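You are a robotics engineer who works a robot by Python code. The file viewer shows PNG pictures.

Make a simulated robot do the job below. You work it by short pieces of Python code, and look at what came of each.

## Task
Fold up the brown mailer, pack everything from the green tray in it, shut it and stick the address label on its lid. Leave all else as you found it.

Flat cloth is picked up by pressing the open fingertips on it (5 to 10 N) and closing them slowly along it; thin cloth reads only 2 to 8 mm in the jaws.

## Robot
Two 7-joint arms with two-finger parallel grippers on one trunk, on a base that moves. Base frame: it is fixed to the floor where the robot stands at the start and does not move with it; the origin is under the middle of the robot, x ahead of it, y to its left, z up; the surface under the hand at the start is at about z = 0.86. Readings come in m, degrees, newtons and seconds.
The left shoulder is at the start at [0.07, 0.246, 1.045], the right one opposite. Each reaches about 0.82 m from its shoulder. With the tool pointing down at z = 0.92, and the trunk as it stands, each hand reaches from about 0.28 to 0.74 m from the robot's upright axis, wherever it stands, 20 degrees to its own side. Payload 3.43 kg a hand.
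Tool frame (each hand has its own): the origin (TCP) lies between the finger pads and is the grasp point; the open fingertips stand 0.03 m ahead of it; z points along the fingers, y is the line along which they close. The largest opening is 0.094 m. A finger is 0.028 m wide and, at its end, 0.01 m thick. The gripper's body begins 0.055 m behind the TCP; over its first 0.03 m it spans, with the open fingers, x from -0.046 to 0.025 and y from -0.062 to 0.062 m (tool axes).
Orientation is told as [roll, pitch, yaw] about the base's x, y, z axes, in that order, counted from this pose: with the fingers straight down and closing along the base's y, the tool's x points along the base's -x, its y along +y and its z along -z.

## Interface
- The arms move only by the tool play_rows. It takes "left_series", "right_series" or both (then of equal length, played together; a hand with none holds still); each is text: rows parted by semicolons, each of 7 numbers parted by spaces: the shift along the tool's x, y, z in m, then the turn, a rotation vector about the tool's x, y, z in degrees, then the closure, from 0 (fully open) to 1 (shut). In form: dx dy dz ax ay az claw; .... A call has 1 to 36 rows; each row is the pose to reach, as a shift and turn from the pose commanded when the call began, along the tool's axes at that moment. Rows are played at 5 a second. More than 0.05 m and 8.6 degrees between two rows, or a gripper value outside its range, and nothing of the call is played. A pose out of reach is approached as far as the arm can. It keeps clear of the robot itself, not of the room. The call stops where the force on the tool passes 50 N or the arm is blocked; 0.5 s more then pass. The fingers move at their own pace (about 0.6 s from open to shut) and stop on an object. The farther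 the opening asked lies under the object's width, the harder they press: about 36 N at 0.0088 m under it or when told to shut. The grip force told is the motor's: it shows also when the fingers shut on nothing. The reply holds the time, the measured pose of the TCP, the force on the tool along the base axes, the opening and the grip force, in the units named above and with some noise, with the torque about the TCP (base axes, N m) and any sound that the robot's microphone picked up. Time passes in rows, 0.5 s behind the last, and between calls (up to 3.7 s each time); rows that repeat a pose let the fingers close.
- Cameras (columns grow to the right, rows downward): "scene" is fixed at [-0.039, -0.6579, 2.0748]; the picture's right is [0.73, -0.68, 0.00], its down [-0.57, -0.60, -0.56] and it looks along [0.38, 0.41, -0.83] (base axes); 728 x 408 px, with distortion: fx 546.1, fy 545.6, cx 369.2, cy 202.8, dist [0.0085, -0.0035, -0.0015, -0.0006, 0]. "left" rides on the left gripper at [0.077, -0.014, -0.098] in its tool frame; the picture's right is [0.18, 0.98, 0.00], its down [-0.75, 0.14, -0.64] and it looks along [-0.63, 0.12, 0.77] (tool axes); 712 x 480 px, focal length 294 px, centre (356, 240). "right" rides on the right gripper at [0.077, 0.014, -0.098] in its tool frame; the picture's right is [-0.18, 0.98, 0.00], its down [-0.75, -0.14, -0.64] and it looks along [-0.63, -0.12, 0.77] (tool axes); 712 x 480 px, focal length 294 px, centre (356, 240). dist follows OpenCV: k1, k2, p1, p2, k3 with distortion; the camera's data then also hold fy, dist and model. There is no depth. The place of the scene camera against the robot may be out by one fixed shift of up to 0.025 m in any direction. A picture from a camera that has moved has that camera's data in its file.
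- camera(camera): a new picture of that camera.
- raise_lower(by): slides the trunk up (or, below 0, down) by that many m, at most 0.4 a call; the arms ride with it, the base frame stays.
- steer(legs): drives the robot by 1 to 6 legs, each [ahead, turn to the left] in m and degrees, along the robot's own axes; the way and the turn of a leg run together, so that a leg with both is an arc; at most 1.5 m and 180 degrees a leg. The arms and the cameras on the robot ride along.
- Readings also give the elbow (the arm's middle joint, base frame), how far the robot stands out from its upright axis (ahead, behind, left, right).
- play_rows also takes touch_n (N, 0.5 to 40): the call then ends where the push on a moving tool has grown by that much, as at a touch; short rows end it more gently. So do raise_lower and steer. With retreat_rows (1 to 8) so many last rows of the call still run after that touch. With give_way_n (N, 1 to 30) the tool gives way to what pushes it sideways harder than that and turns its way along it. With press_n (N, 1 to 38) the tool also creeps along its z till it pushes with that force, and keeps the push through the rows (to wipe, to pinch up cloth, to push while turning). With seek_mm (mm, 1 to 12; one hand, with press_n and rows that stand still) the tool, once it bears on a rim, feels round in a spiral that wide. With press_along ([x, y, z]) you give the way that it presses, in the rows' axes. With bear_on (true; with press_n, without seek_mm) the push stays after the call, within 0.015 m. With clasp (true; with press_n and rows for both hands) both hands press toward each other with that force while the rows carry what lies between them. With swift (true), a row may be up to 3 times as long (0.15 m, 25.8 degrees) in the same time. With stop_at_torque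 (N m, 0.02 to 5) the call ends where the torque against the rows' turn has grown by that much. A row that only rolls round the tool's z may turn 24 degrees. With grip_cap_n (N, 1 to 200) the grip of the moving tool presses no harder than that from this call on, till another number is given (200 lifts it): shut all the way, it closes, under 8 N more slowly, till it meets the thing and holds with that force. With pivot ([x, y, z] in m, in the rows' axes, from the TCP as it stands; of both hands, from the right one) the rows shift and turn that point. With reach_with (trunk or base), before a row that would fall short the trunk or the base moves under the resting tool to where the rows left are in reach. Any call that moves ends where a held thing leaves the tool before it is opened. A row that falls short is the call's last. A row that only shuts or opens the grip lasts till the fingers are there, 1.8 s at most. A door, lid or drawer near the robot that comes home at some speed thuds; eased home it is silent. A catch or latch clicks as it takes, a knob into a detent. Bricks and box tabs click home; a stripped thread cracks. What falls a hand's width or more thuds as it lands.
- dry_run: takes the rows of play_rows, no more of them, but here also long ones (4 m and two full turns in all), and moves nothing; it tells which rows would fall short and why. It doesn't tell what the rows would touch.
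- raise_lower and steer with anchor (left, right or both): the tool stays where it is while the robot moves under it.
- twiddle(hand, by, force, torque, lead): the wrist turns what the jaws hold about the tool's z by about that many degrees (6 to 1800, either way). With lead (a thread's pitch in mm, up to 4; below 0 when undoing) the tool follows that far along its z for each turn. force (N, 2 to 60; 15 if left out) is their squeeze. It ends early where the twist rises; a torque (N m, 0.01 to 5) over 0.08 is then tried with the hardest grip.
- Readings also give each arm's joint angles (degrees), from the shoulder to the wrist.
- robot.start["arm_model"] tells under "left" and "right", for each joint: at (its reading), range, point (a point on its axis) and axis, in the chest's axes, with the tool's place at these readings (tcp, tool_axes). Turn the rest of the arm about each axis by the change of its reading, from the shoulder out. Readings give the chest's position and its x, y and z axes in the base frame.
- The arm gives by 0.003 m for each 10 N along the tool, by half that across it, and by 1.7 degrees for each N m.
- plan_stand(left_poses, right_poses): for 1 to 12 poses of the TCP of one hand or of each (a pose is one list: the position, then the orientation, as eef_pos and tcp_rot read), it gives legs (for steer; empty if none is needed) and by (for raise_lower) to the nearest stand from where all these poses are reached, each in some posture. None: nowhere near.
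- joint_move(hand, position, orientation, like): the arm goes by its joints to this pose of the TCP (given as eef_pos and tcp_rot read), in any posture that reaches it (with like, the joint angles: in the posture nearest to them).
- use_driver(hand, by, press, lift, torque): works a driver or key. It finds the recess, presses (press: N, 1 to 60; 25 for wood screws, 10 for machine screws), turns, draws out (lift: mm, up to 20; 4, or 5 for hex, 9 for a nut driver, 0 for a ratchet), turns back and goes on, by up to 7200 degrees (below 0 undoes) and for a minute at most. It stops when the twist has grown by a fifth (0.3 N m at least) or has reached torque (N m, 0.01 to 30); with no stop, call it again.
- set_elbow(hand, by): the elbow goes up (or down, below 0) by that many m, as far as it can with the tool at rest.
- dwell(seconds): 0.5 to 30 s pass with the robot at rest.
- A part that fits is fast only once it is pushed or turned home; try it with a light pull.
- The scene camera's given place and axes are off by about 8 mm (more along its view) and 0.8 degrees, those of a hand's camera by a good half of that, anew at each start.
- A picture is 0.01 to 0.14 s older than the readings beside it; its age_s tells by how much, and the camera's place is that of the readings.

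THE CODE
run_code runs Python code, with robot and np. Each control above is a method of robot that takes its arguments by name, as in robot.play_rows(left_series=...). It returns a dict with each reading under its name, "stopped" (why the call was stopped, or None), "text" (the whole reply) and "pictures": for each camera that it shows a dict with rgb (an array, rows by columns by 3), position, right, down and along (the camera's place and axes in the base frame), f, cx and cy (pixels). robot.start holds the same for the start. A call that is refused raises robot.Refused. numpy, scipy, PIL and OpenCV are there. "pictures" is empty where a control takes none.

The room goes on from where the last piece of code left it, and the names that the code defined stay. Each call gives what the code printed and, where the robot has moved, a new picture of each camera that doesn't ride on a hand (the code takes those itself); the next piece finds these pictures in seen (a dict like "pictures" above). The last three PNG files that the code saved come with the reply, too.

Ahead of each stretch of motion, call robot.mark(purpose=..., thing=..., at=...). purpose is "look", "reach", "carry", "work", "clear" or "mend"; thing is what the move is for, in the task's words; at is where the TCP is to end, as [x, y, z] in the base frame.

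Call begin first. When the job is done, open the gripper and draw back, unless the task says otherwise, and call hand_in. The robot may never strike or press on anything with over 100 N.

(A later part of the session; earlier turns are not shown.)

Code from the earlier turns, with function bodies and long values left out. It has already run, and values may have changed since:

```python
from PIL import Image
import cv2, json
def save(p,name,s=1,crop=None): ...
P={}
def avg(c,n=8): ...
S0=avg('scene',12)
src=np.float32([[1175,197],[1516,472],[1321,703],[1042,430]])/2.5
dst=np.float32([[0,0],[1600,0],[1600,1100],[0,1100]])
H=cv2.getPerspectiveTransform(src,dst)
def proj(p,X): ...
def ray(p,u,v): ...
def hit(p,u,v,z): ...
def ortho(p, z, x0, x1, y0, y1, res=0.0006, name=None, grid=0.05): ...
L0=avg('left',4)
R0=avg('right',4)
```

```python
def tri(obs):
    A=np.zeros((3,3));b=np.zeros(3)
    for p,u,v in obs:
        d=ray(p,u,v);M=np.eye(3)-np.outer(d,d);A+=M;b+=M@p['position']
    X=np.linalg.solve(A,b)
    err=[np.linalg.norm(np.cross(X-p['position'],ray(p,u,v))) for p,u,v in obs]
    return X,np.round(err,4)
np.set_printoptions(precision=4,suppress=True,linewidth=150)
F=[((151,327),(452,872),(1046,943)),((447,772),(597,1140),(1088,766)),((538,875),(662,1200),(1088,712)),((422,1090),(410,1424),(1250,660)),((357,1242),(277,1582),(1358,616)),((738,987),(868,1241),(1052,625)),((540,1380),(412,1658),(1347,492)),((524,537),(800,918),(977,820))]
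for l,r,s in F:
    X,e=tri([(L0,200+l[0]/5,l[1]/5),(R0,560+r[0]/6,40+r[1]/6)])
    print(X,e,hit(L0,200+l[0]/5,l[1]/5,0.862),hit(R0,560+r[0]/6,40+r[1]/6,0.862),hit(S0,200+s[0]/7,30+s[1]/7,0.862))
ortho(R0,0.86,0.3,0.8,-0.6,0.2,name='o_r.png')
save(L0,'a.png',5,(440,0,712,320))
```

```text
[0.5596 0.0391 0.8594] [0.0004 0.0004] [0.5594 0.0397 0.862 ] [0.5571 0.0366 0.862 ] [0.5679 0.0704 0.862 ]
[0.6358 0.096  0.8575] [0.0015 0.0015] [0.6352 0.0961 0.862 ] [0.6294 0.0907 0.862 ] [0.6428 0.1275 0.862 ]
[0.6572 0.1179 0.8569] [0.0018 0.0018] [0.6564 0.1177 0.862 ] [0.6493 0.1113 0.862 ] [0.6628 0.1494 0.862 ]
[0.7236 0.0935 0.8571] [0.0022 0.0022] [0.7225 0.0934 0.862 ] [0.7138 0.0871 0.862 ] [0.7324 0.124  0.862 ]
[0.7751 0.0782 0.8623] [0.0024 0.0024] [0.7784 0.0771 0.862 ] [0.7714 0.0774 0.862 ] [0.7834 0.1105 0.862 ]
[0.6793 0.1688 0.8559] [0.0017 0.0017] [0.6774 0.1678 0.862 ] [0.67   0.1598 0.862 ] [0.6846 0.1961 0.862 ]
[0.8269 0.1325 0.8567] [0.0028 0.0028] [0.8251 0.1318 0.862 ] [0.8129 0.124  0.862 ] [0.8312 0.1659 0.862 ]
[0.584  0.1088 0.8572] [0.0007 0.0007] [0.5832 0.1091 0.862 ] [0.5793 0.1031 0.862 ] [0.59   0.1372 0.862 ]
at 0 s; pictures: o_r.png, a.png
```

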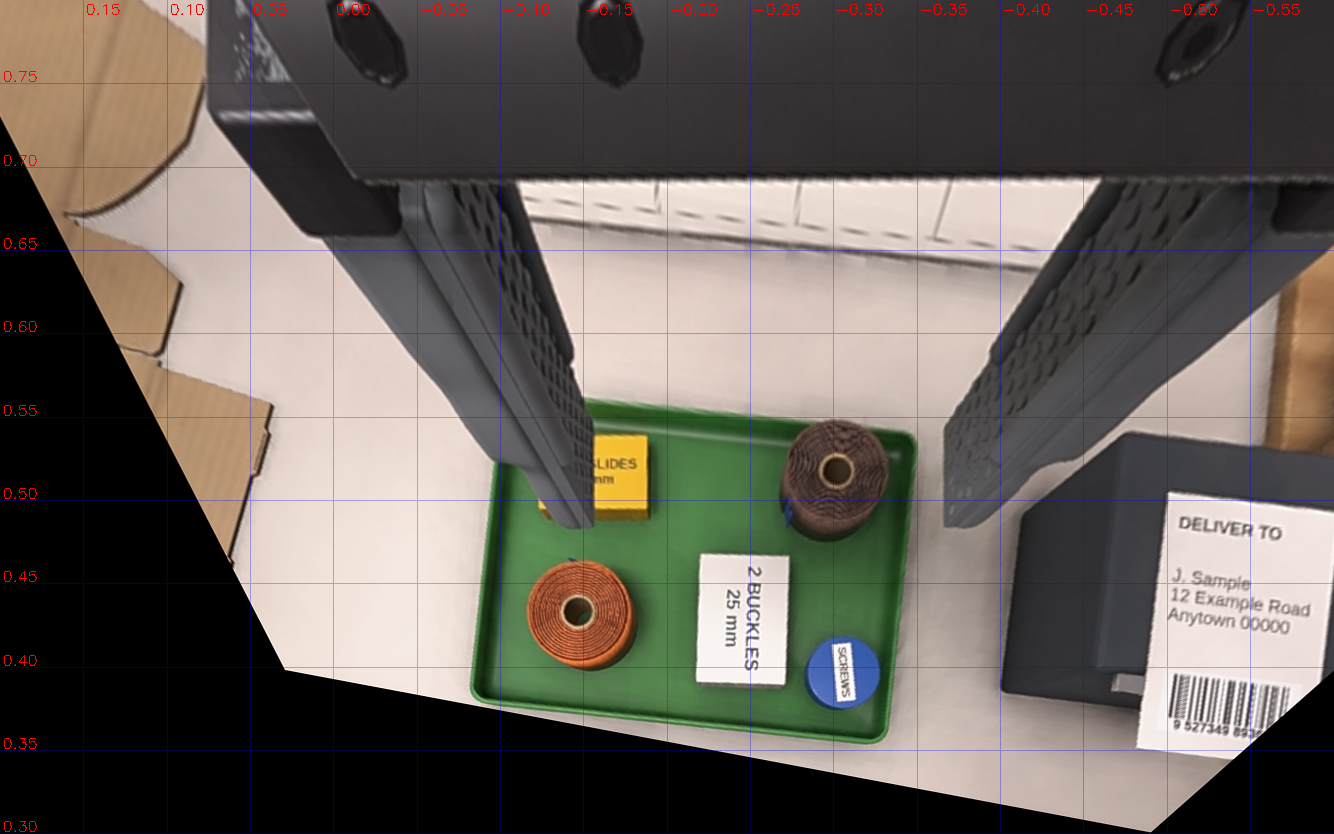

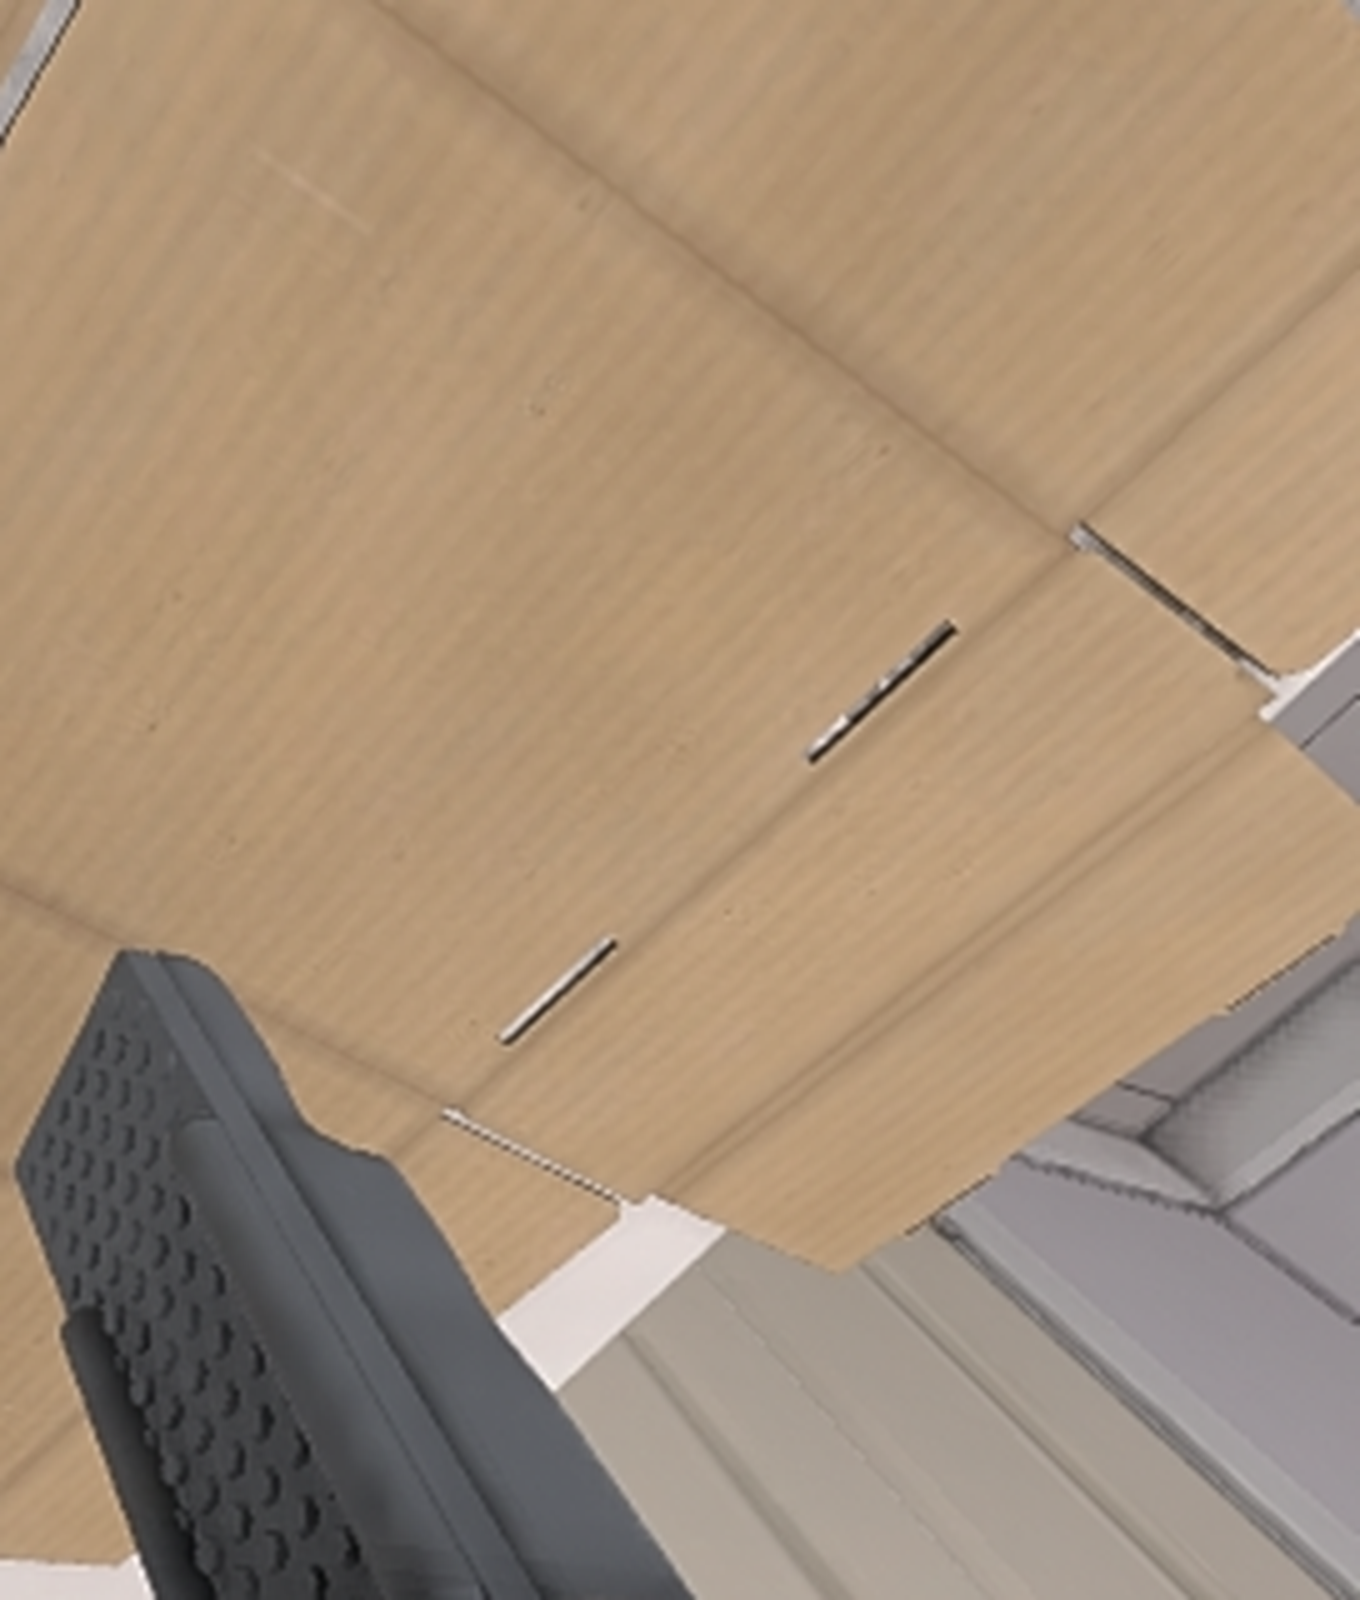

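```python
from scipy.spatial.transform import Rotation as Rot
from scipy.optimize import least_squares
ZT=0.859
pts=[]
for l,r,s in F:
    pts.append((hit(L0,200+l[0]/5,l[1]/5,ZT),(200+s[0]/7,30+s[1]/7)))
G=[((200+848/5,718/5),(908,692)),((440+1075/5,538/5),(352,463)),((440+1265/5,716/5),(301,354)),((440+838/5,1272/5),(538,158)),((440+883/5,690/5),(434,439)),((440+560/5,992/5),(603,379)),((200+958/5,557/5),(819,717)),((440+130/5,1562/5),(1008,145)),((200+1115/5,1560/5),(1124,207))]
for l,s in G:
    pts.append((hit(L0,l[0],l[1],ZT),(200+s[0]/7,30+s[1]/7)))
# tray corners from right cam (rim z approx)
def adj(p,x):
    q=dict(p); R=Rot.from_rotvec(x[3:6]).as_matrix()
    q['position']=p['position']+x[:3]
    for k in ['right','down','along']: q[k]=R@p[k]
    return q
def res(x):
    q=adj(S0,x)
    return np.concatenate([(proj(q,X)-np.array(s))/0.7 for X,s in pts]+[x[:3]/0.015,x[3:]/0.012])
sol=least_squares(res,np.zeros(6)); SX=sol.x; print(SX,np.round(res(SX)*0.7,1))
S0c=adj(S0,SX)
BR=hit(L0,200+848/5,718/5,ZT); BL=hit(L0,440+450/5,1112/5,ZT); FLc=hit(L0,440+1075/5,538/5,ZT)
print(BR,BL,FLc,np.linalg.norm(BL-BR),np.linalg.norm(BL-FLc))
print(np.degrees(np.arctan2(*(BL-BR)[[1,0]]))-90,np.degrees(np.arctan2(*(BL-FLc)[[1,0]])))
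def Rz(a):
    a=np.radians(a);return np.array([[np.cos(a),-np.sin(a),0],[np.sin(a),np.cos(a),0],[0,0,1]])
def orthoB(p,C,yaw,z,u0,u1,v0,v1,res=0.0005,name=None,grid=0.02):
    us=np.arange(u1,u0,-res); vs=np.arange(v1,v0,-res)
    V,U=np.meshgrid(vs,us)
    W=np.stack([U,V,np.zeros_like(U)],-1)@Rz(yaw).T+np.array([C[0],C[1],z])
    uv=(proj(p,W)-0.5).astype(np.float32)
    im=np.ascontiguousarray(cv2.remap(p['rgb'],uv[...,0],uv[...,1],cv2.INTER_CUBIC))
    if grid:
        ov=im.copy()
        for gx in np.arange(np.ceil(u0/grid)*grid,u1,grid):
            r=int(round((u1-gx)/res)); cv2.line(ov,(0,r),(im.shape[1],r),(0,0,255),1)
            for I in (im,ov): cv2.putText(I,'%d'%round(gx*1000),(2,r-2),0,0.4,(255,0,0),1)
        for gy in np.arange(np.ceil(v0/grid)*grid,v1,grid):
            c=int(round((v1-gy)/res)); cv2.line(ov,(c,0),(c,im.shape[0]),(0,0,255),1)
            for I in (im,ov): cv2.putText(I,'%d'%round(gy*1000),(c+2,12),0,0.4,(255,0,0),1)
        im=cv2.addWeighted(im,0.8,ov,0.2,0)
    if name: Image.fromarray(im).save(name)
    return im
C0=(BR+FLc)/2; YAW0=-15.8; print(C0)
orthoB(L0,C0,YAW0,ZT,-0.2,0.42,-0.32,0.32,0.00045,'a.png')
orthoB(S0c,C0,YAW0,ZT,-0.2,0.42,-0.32,0.32,0.00045,'b.png')
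ortho(S0c,ZT,-0.4,1.05,-0.9,0.75,0.0011,'c.png',0.1)
```

```text
[-0.0172 -0.0304  0.0154 -0.0027  0.003  -0.0089] [ 0.1  0.4  0.2  0.3  0.5  0.1 -0.7  0.3  1.  -0.1 -0.6 -0.4  0.6  0.1 -0.2 -0.4 -0.3  0.1 -0.1 -0.3 -0.2 -0.   0.4  0.1 -0.2  0.2  0.3 -0.2 -0.2
  0.2 -0.9 -0.3  0.4  0.  -0.8 -1.4  0.7 -0.2  0.2 -0.5]
[0.6084 0.1802 0.859 ] [0.6729 0.4091 0.859 ] [0.52   0.4526 0.859 ] 0.23788811197541668 0.15898659301857057
-15.746417928521879 -15.863711645294853
[0.5642 0.3164 0.859 ]
at 0 s; pictures: a.png, b.png, c.png
```

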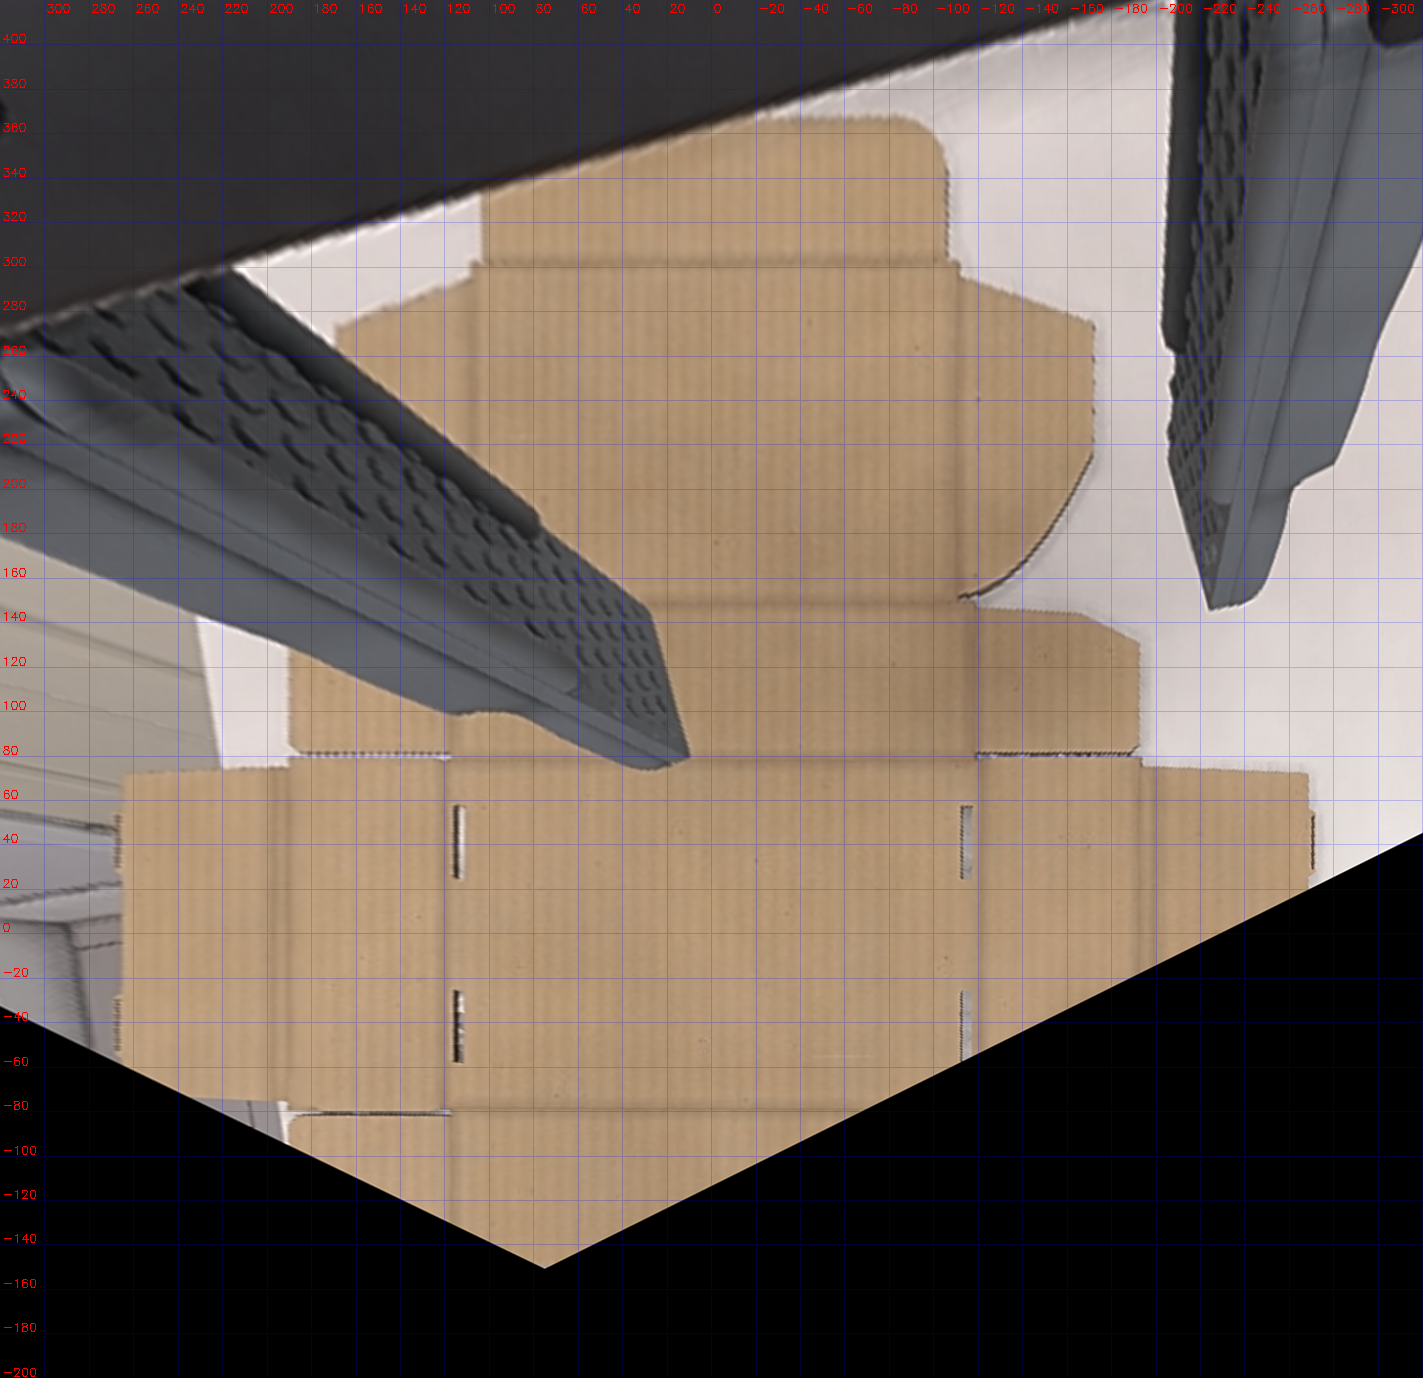

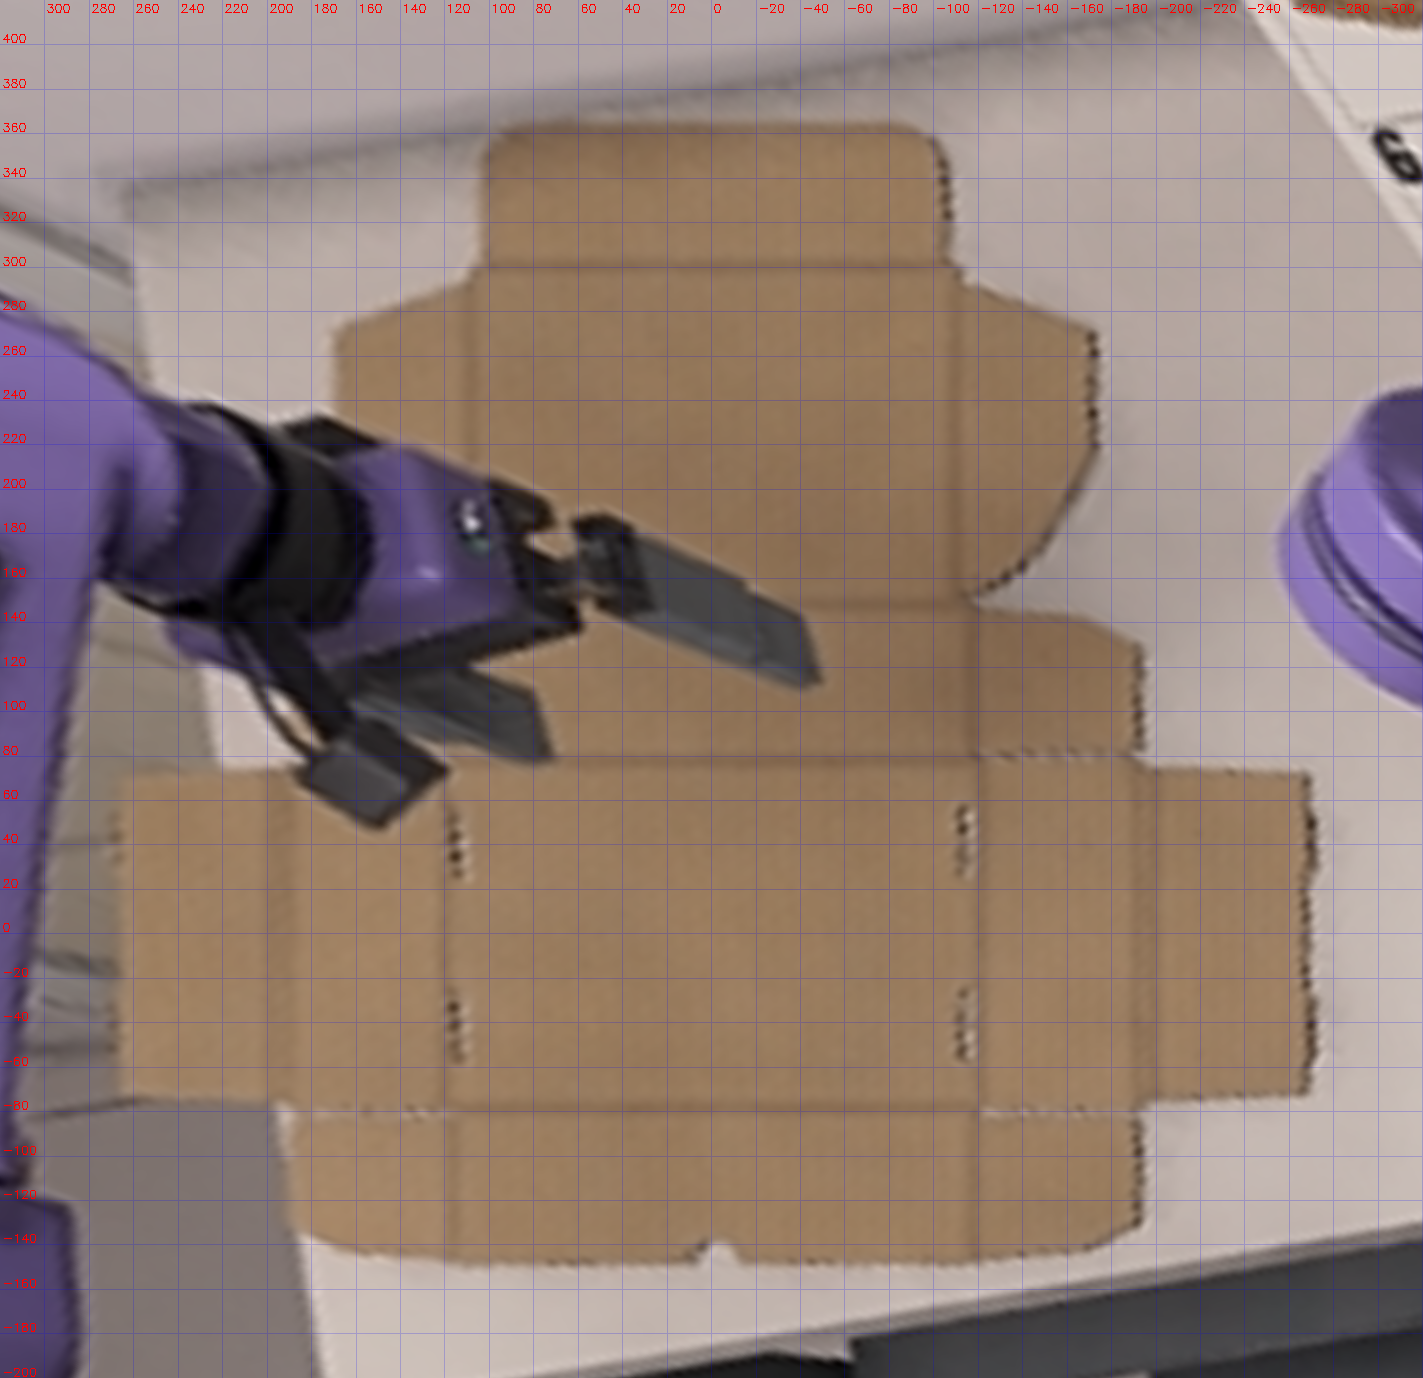

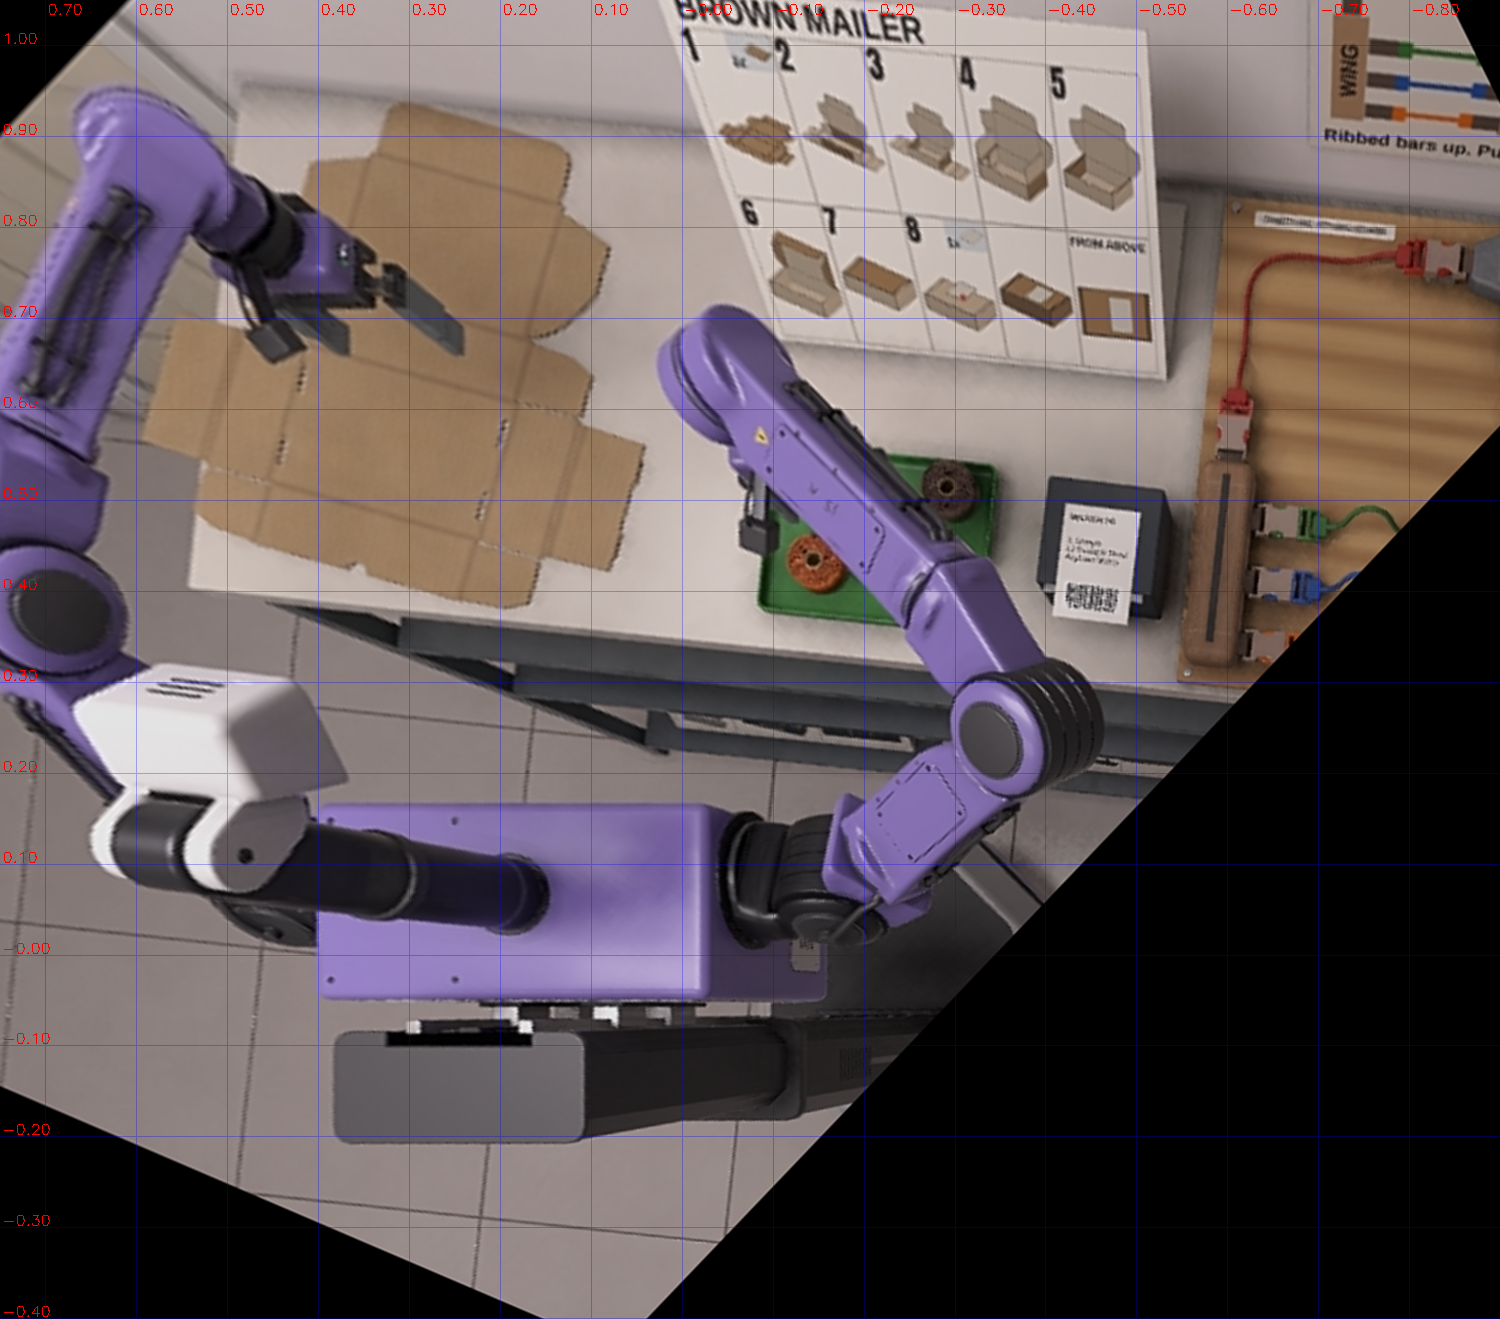

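```python
im=Image.fromarray(np.clip(255*(S0['rgb']/255.)**0.55,0,255).astype(np.uint8))
im.crop((60,180,460,408)).resize((1600,912),Image.LANCZOS).save('a.png')
for z in [0.0,0.15,0.25,0.35]:
    print(z,[np.round(hit(S0c,u,v,z),3) for u,v in [(316,364),(300,366),(297,400),(312,405),(259,241)]])
print(robot.plan_stand(left_poses=[[0.59,0.40,0.89,0,0,-106]],right_poses=[[0.45,0.31,0.89,0,0,74],[0.74,0.12,0.89,0,0,-16]]))
```

```text
0.0 [array([ 0.244, -0.077,  0.   ]), array([ 0.195, -0.04 ,  0.   ]), array([ 0.106, -0.13 ,  0.   ]), array([ 0.135, -0.182,  0.   ]), array([0.418, 0.51 , 0.   ])]
0.15 [array([ 0.223, -0.12 ,  0.15 ]), array([ 0.177, -0.087,  0.15 ]), array([ 0.095, -0.17 ,  0.15 ]), array([ 0.121, -0.218,  0.15 ]), array([0.384, 0.424, 0.15 ])]
0.25 [array([ 0.208, -0.15 ,  0.25 ]), array([ 0.165, -0.118,  0.25 ]), array([ 0.087, -0.197,  0.25 ]), array([ 0.112, -0.243,  0.25 ]), array([0.361, 0.367, 0.25 ])]
0.35 [array([ 0.194, -0.179,  0.35 ]), array([ 0.153, -0.149,  0.35 ]), array([ 0.079, -0.223,  0.35 ]), array([ 0.103, -0.267,  0.35 ]), array([0.338, 0.31 , 0.35 ])]
{'stopped': None, 'text': 'legs: [[0.0, 63.4], [0.1677, 0.0], [0.0, -48.4]]\nby: 0.0', 'legs': [[0.0, 63.4], [0.1677, 0.0], [0.0, -48.4]], 'by': 0.0, 'pictures': {}}
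at 0 s; pictures: scene, a.png
```

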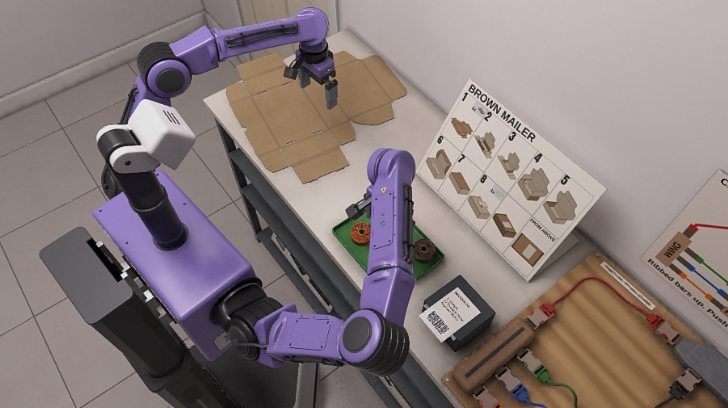

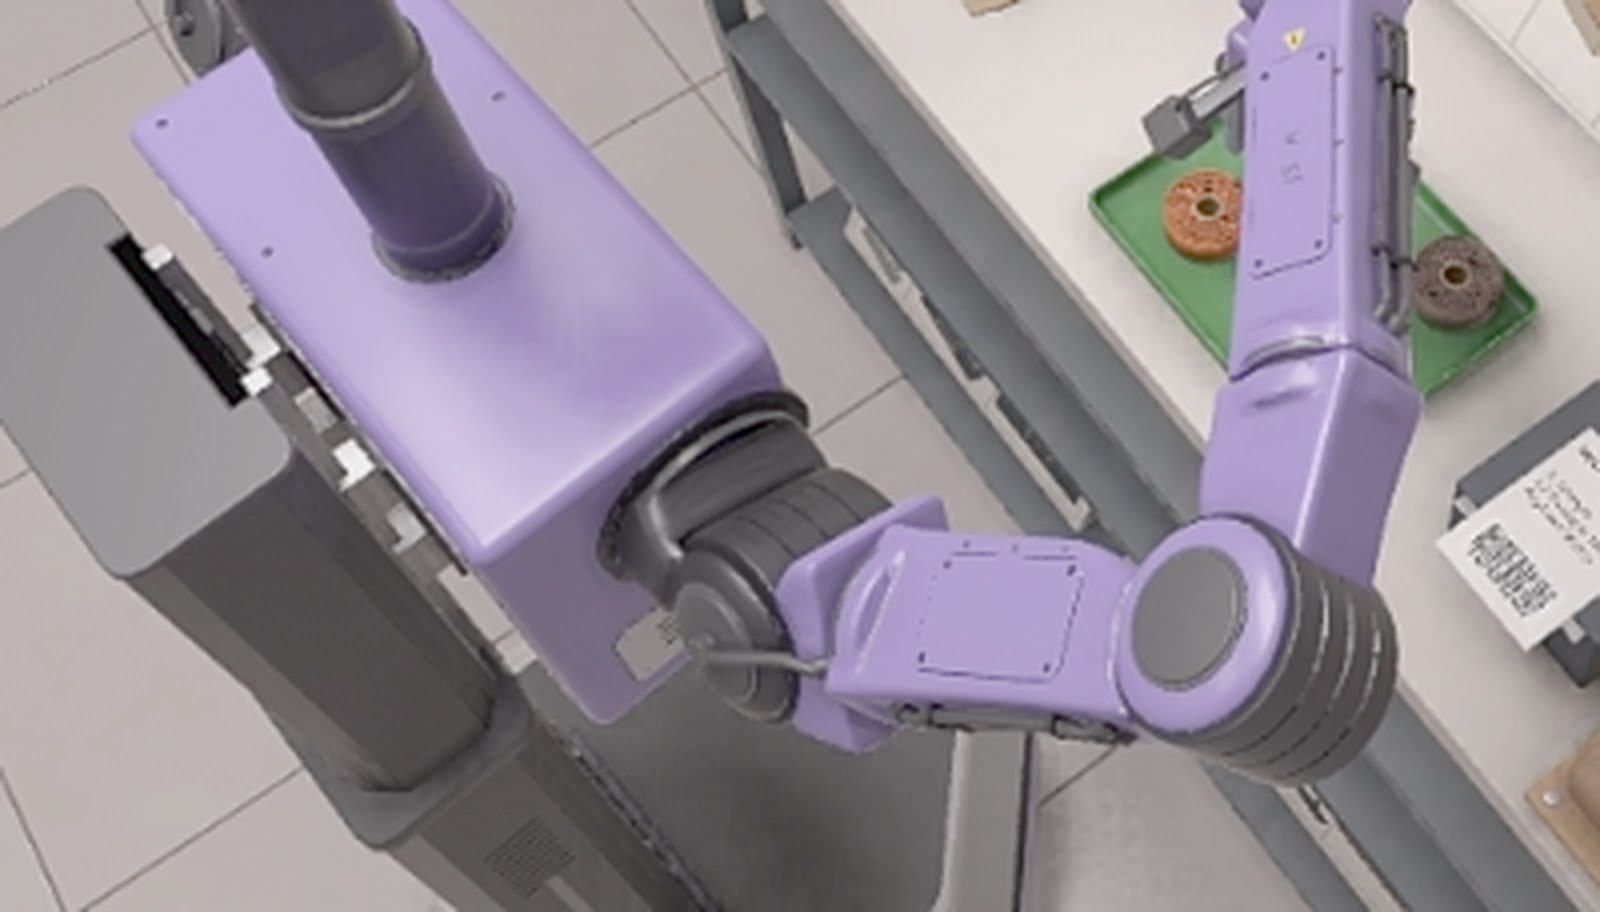

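```python
R0T=np.diag([-1.,1,-1])
def rpy2R(r): return Rot.from_euler('xyz',r,degrees=True).as_matrix()@R0T
def R2rpy(R): return Rot.from_matrix(R@R0T).as_euler('xyz',degrees=True)
st=robot.start
pL=np.array(st['left_eef_pos']);RL=rpy2R(st['left_tcp_rot'])
pR=np.array(st['right_eef_pos']);RR=rpy2R(st['right_tcp_rot'])
def totool(p,pos,R):
    q=dict(p);q['position']=R.T@(p['position']-pos)
    for k in ['right','down','along']:q[k]=R.T@p[k]
    return q
Lt=totool(L0,pL,RL);Rt=totool(R0,pR,RR)
print(Lt['position'],Rt['position'])
def hitx(p,u,v,ax,val):
    d=ray(p,u,v);t=(val-p['position'][ax])/d[ax];return p['position']+t*d
print('left cam, -y finger outline on x=.014')
for u,v in [(515,308),(490,302),(470,306),(455,325),(432,362),(390,366),(340,430),(300,480),(250,538),(385,590)]:
    print((u,v),hitx(Lt,u/2,v/2,0,0.014))
print('inner face y=-.047',[hitx(Lt,u/2,v/2,1,-0.047) for u,v in [(515,308),(517,412),(498,468),(455,600)]])
print('inner face y=+.047',[hitx(Lt,u/2,v/2,1,0.047) for u,v in [(930,381),(887,467),(905,528),(945,655),(1070,665)]])
print('right cam',[hitx(Rt,u/2,v/2,1,0.047) for u,v in [(908,307),(907,412)]],[hitx(Rt,u/2,v/2,1,-0.047) for u,v in [(514,376),(551,458)]])
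save(L0,'a.png',7,(100,130,280,320));save(R0,'b.png',7,(430,130,620,320))
AM=st['arm_model']
def fk(h,q):
    m=AM[h];R=np.eye(3);t=np.zeros(3);pts=[];axs=[]
    for i in range(7):
        a=np.array(m['axis'][i]);a=a/np.linalg.norm(a);p=np.array(m['point'][i])
        pts.append(R@p+t);axs.append(R@a)
        Ri=Rot.from_rotvec(a*np.radians(q[i]-m['at'][i])).as_matrix()
        t=R@(p-Ri@p)+t;R=R@Ri
    return R@np.array(m['tcp'])+t,R@np.array(m['tool_axes']).T,np.array(pts),np.array(axs)
def ik(h,p,R,q0,it=80):
    q=np.array(q0,float);rg=np.array(AM[h]['range'])
    for k in range(it):
        pp,RR_,pts,axs=fk(h,q)
        e=np.r_[p-pp,0.25*Rot.from_matrix(R@RR_.T).as_rotvec()]
        if np.linalg.norm(e)<2e-4:break
        J=np.vstack([np.cross(axs,pp-pts).T,0.25*axs.T])
        w=np.clip(np.minimum(q-rg[:,0],rg[:,1]-q)/25,0.05,1)
        dq=w*(J.T@np.linalg.solve(J@np.diag(w)@J.T+1e-4*np.eye(6),e))
        dq*=min(1,0.2/np.abs(dq).max())
        q=np.clip(q+np.degrees(dq),rg[:,0]+1,rg[:,1]-1)
    return q,np.linalg.norm(e)
for h in ['left','right']:
    q=np.array(AM[h]['at']);q2=q.copy();q2[3]=2
    print(h,np.linalg.norm(fk(h,q2)[2][5]-fk(h,q2)[2][1]),max(np.linalg.norm(fk(h,np.r_[q[:3],a,q[4:]])[2][5]-fk(h,q)[2][1]) for a in range(2,40)))
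```

```text
[ 0.0755 -0.0127 -0.0965] [ 0.0761  0.0151 -0.0978]
left cam, -y finger outline on x=.014
(515, 308) [ 0.014  -0.0456  0.0281]
(490, 302) [ 0.014  -0.0512  0.029 ]
(470, 306) [ 0.014  -0.0544  0.0255]
(455, 325) [ 0.014  -0.0545  0.016 ]
(432, 362) [ 0.014  -0.0537  0.0008]
(390, 366) [ 0.014  -0.0597 -0.0027]
(340, 430) [ 0.014  -0.0591 -0.0224]
(300, 480) [ 0.014  -0.0589 -0.0343]
(250, 538) [ 0.014  -0.059  -0.0455]
(385, 590) [ 0.014  -0.041  -0.0509]
inner face y=-.047 [array([ 0.0114, -0.047 ,  0.0335]), array([-0.0171, -0.047 ,  0.0325]), array([-0.0211, -0.047 ,  0.0141]), array([-0.0295, -0.047 , -0.0192])]
inner face y=+.047 [array([0.019 , 0.047 , 0.0172]), array([-0.0062,  0.047 ,  0.0178]), array([-0.0077,  0.047 , -0.0023]), array([-0.0094,  0.047 , -0.034 ]), array([ 0.0163,  0.047 , -0.0522])]
right cam [array([0.0166, 0.047 , 0.023 ]), array([-0.0095,  0.047 ,  0.0211])] [array([ 0.012 , -0.047 ,  0.0314]), array([-0.0141, -0.047 ,  0.0311])]
left 0.6248201870577533 0.6267139815199839
right 0.6249423997507464 0.6268233965589204
at 0 s; pictures: a.png, b.png
```

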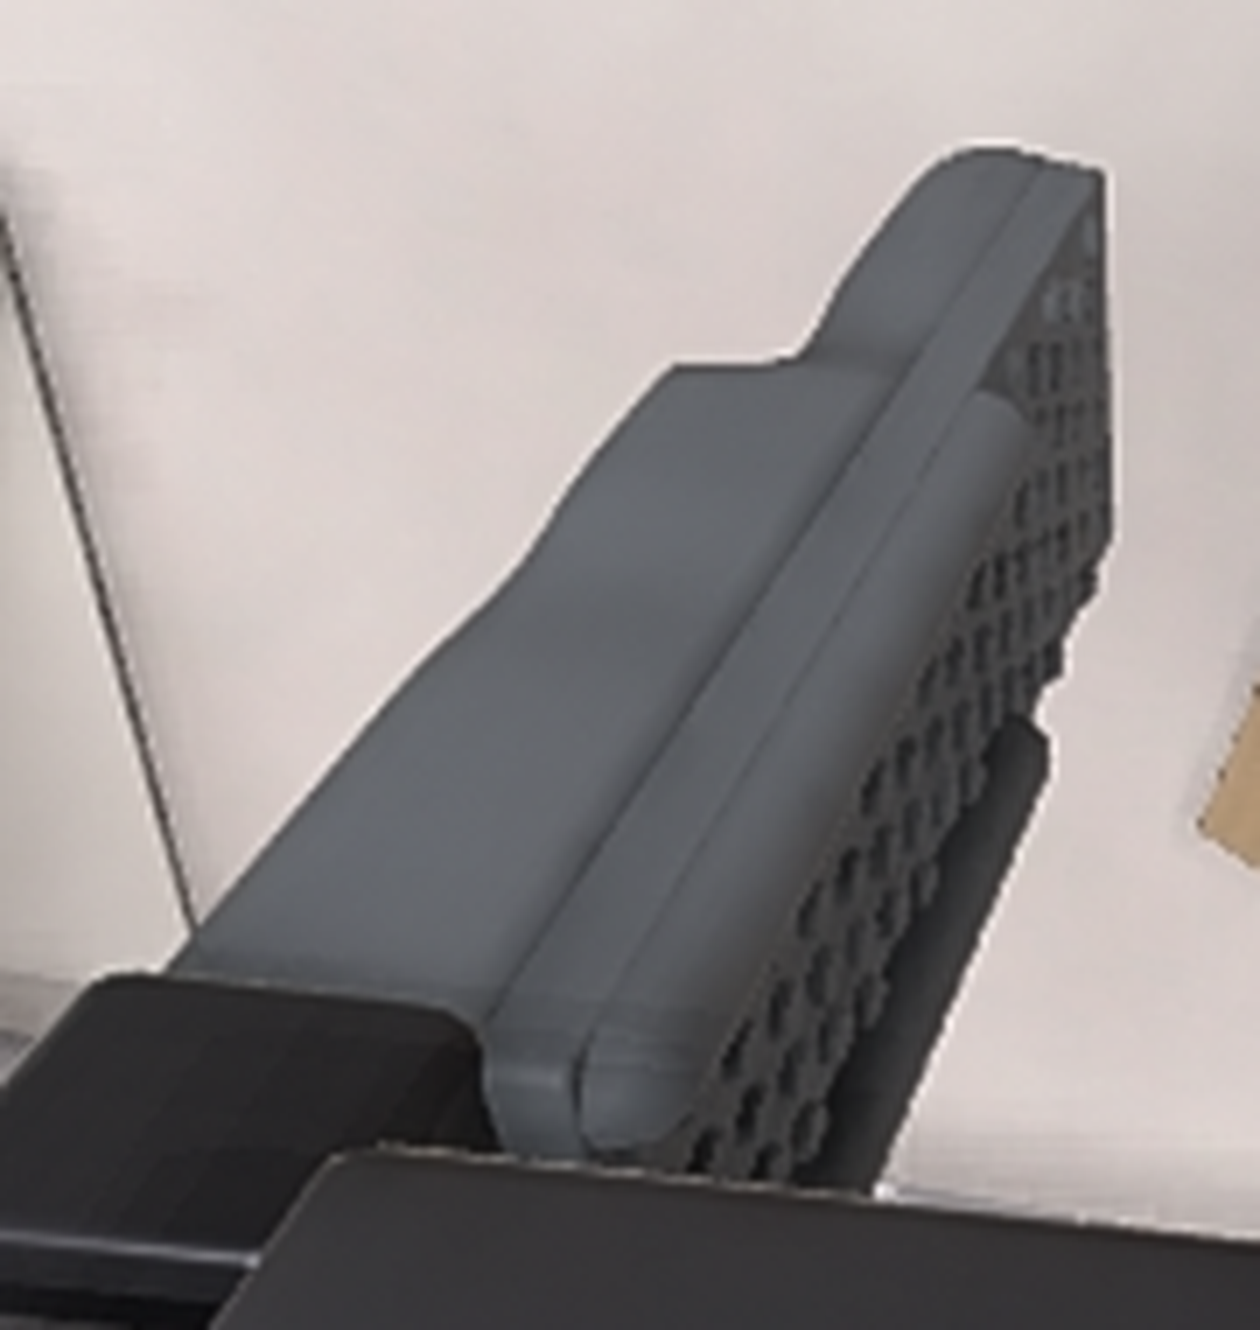

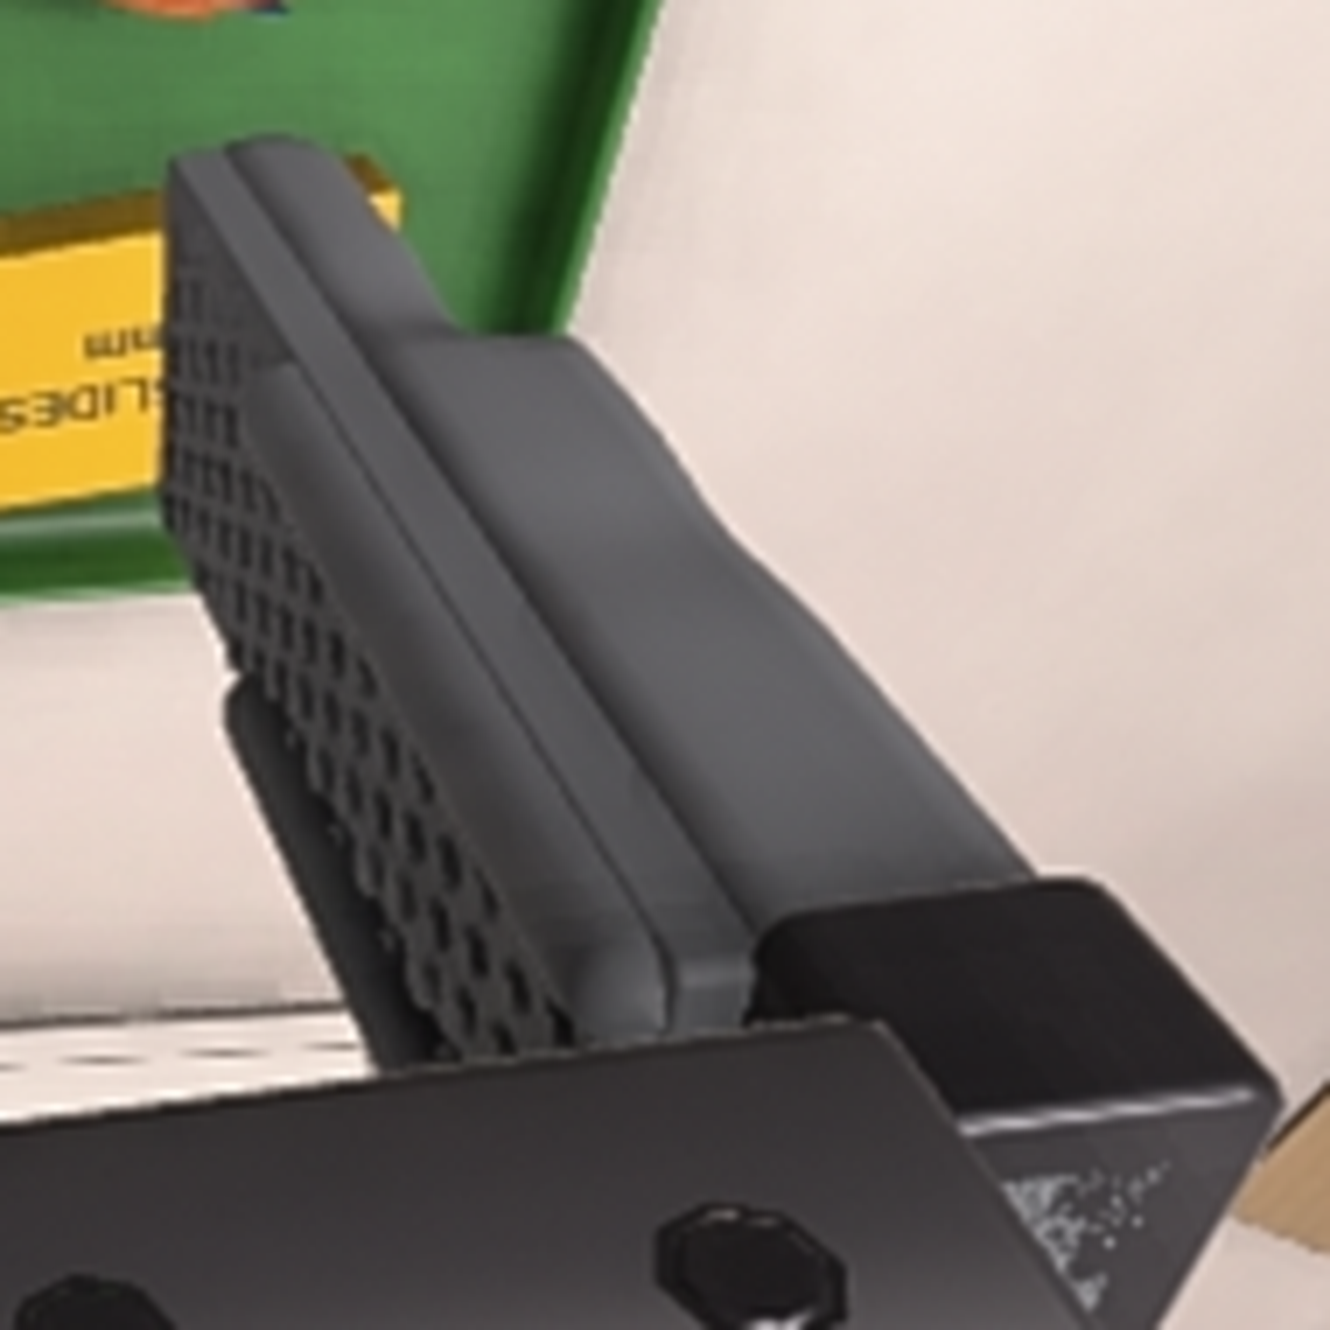

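```python
def unit(v): v=np.array(v,float); return v/np.linalg.norm(v)
def Rzy(z,y):
    z=unit(z);y=np.array(y,float);y=unit(y-z*(y@z));return np.column_stack([np.cross(y,z),y,z])
def Rzx(z,x):
    z=unit(z);x=np.array(x,float);x=unit(x-z*(x@z));return np.column_stack([x,np.cross(z,x),z])
def Rax(ax,deg): return Rot.from_rotvec(unit(ax)*np.radians(deg)).as_matrix()
BOX=dict(C=np.array([C0[0],C0[1],0.857])+Rz(YAW0)@np.array([0,-0.0005,0]),yaw=YAW0)
def B2W(p): return BOX['C']+Rz(BOX['yaw'])@(np.array(p,float)/1000)
def W2B(p): return Rz(BOX['yaw']).T@(np.array(p)-BOX['C'])*1000
def poseB(pt,Rb,toolpt=(0,0,30)):
    R=Rz(BOX['yaw'])@Rb
    return B2W(pt)-R@(np.array(toolpt,float)/1000),R
sd=lambda a:np.sin(np.radians(a)); cd=lambda a:np.cos(np.radians(a))
keys={'right':[poseB((-149,-45,0),Rzy((sd(4),0,-cd(4)),(-1,0,0)),(0,47,30)),
 poseB((310,-105,0),Rzy((sd(20),0,-cd(20)),(0,1,0)),(14,-47,30)),
 poseB((79,-70,237),Rzy((0.4,1,0),(-1,0,0)),(0,-47,30)),
 poseB((0,-267,0),Rzy((0,0,-1),(0,1,0)),(0,-47,30)),
 poseB((0,-120,20),Rzy((0,0,-1),(0,1,0))),
 poseB((0,20,0),Rzy((0,0,-1),(-1,0,0))),
 poseB((100,-170,20),Rzy((0,0,-1),(0,1,0)))],
 'left':[poseB((0,85,0),Rzy((0,-sd(15),-cd(15)),(1,0,0))),
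 poseB((0,267,0),Rzy((0,0,-1),(0,1,0)),(0,47,30)),
 poseB((100,170,20),Rzy((0,0,-1),(0,1,0))),
 poseB((0,120,20),Rzy((0,0,-1),(0,1,0)))]}
for stand in [(0.06,0.30,5),(0.06,0.30,0),(0.065,0.35,5),(0.055,0.25,5),(0.055,0.25,10),(0.065,0.35,0)]:
    Rc=Rz(stand[2]);pc=np.array([stand[0],stand[1],1.044]);out=[]
    for h in keys:
        for p,R in keys[h]:
            pl=Rc.T@(p-pc);Rl=Rc.T@R
            q,e=ik(h,pl,Rl,AM[h]['at'],200)
            out.append('%s%.2f%s'%(h[0],np.linalg.norm(pl-0.19*Rl[:,2]-np.array(AM[h]['point'][1])),'' if e<1e-3 else '!'))
    print(stand,out)
```

```text
(0.06, 0.3, 5) ['r0.38!', 'r0.65!', 'r0.30', 'r0.36', 'r0.41', 'r0.50!', 'r0.47', 'l0.51', 'l0.52', 'l0.61', 'l0.51']
(0.06, 0.3, 0) ['r0.40!', 'r0.67!', 'r0.32', 'r0.38', 'r0.43', 'r0.52!', 'r0.49', 'l0.48', 'l0.50', 'l0.59', 'l0.48']
(0.065, 0.35, 5) ['r0.34!', 'r0.64!', 'r0.30', 'r0.35', 'r0.39', 'r0.47!', 'r0.46', 'l0.51', 'l0.52', 'l0.61', 'l0.52']
(0.055, 0.25, 5) ['r0.42!', 'r0.67!', 'r0.32', 'r0.37', 'r0.43', 'r0.53!', 'r0.48', 'l0.50', 'l0.52', 'l0.61', 'l0.50']
(0.055, 0.25, 10) ['r0.40!', 'r0.64!', 'r0.29', 'r0.35', 'r0.41', 'r0.51!', 'r0.46', 'l0.52', 'l0.54', 'l0.63!', 'l0.52']
(0.065, 0.35, 0) ['r0.37!', 'r0.66!', 'r0.32', 'r0.37', 'r0.41', 'r0.49!', 'r0.48', 'l0.49', 'l0.49', 'l0.59', 'l0.49']
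at 0 s; pictures: none, as the robot has not moved
```

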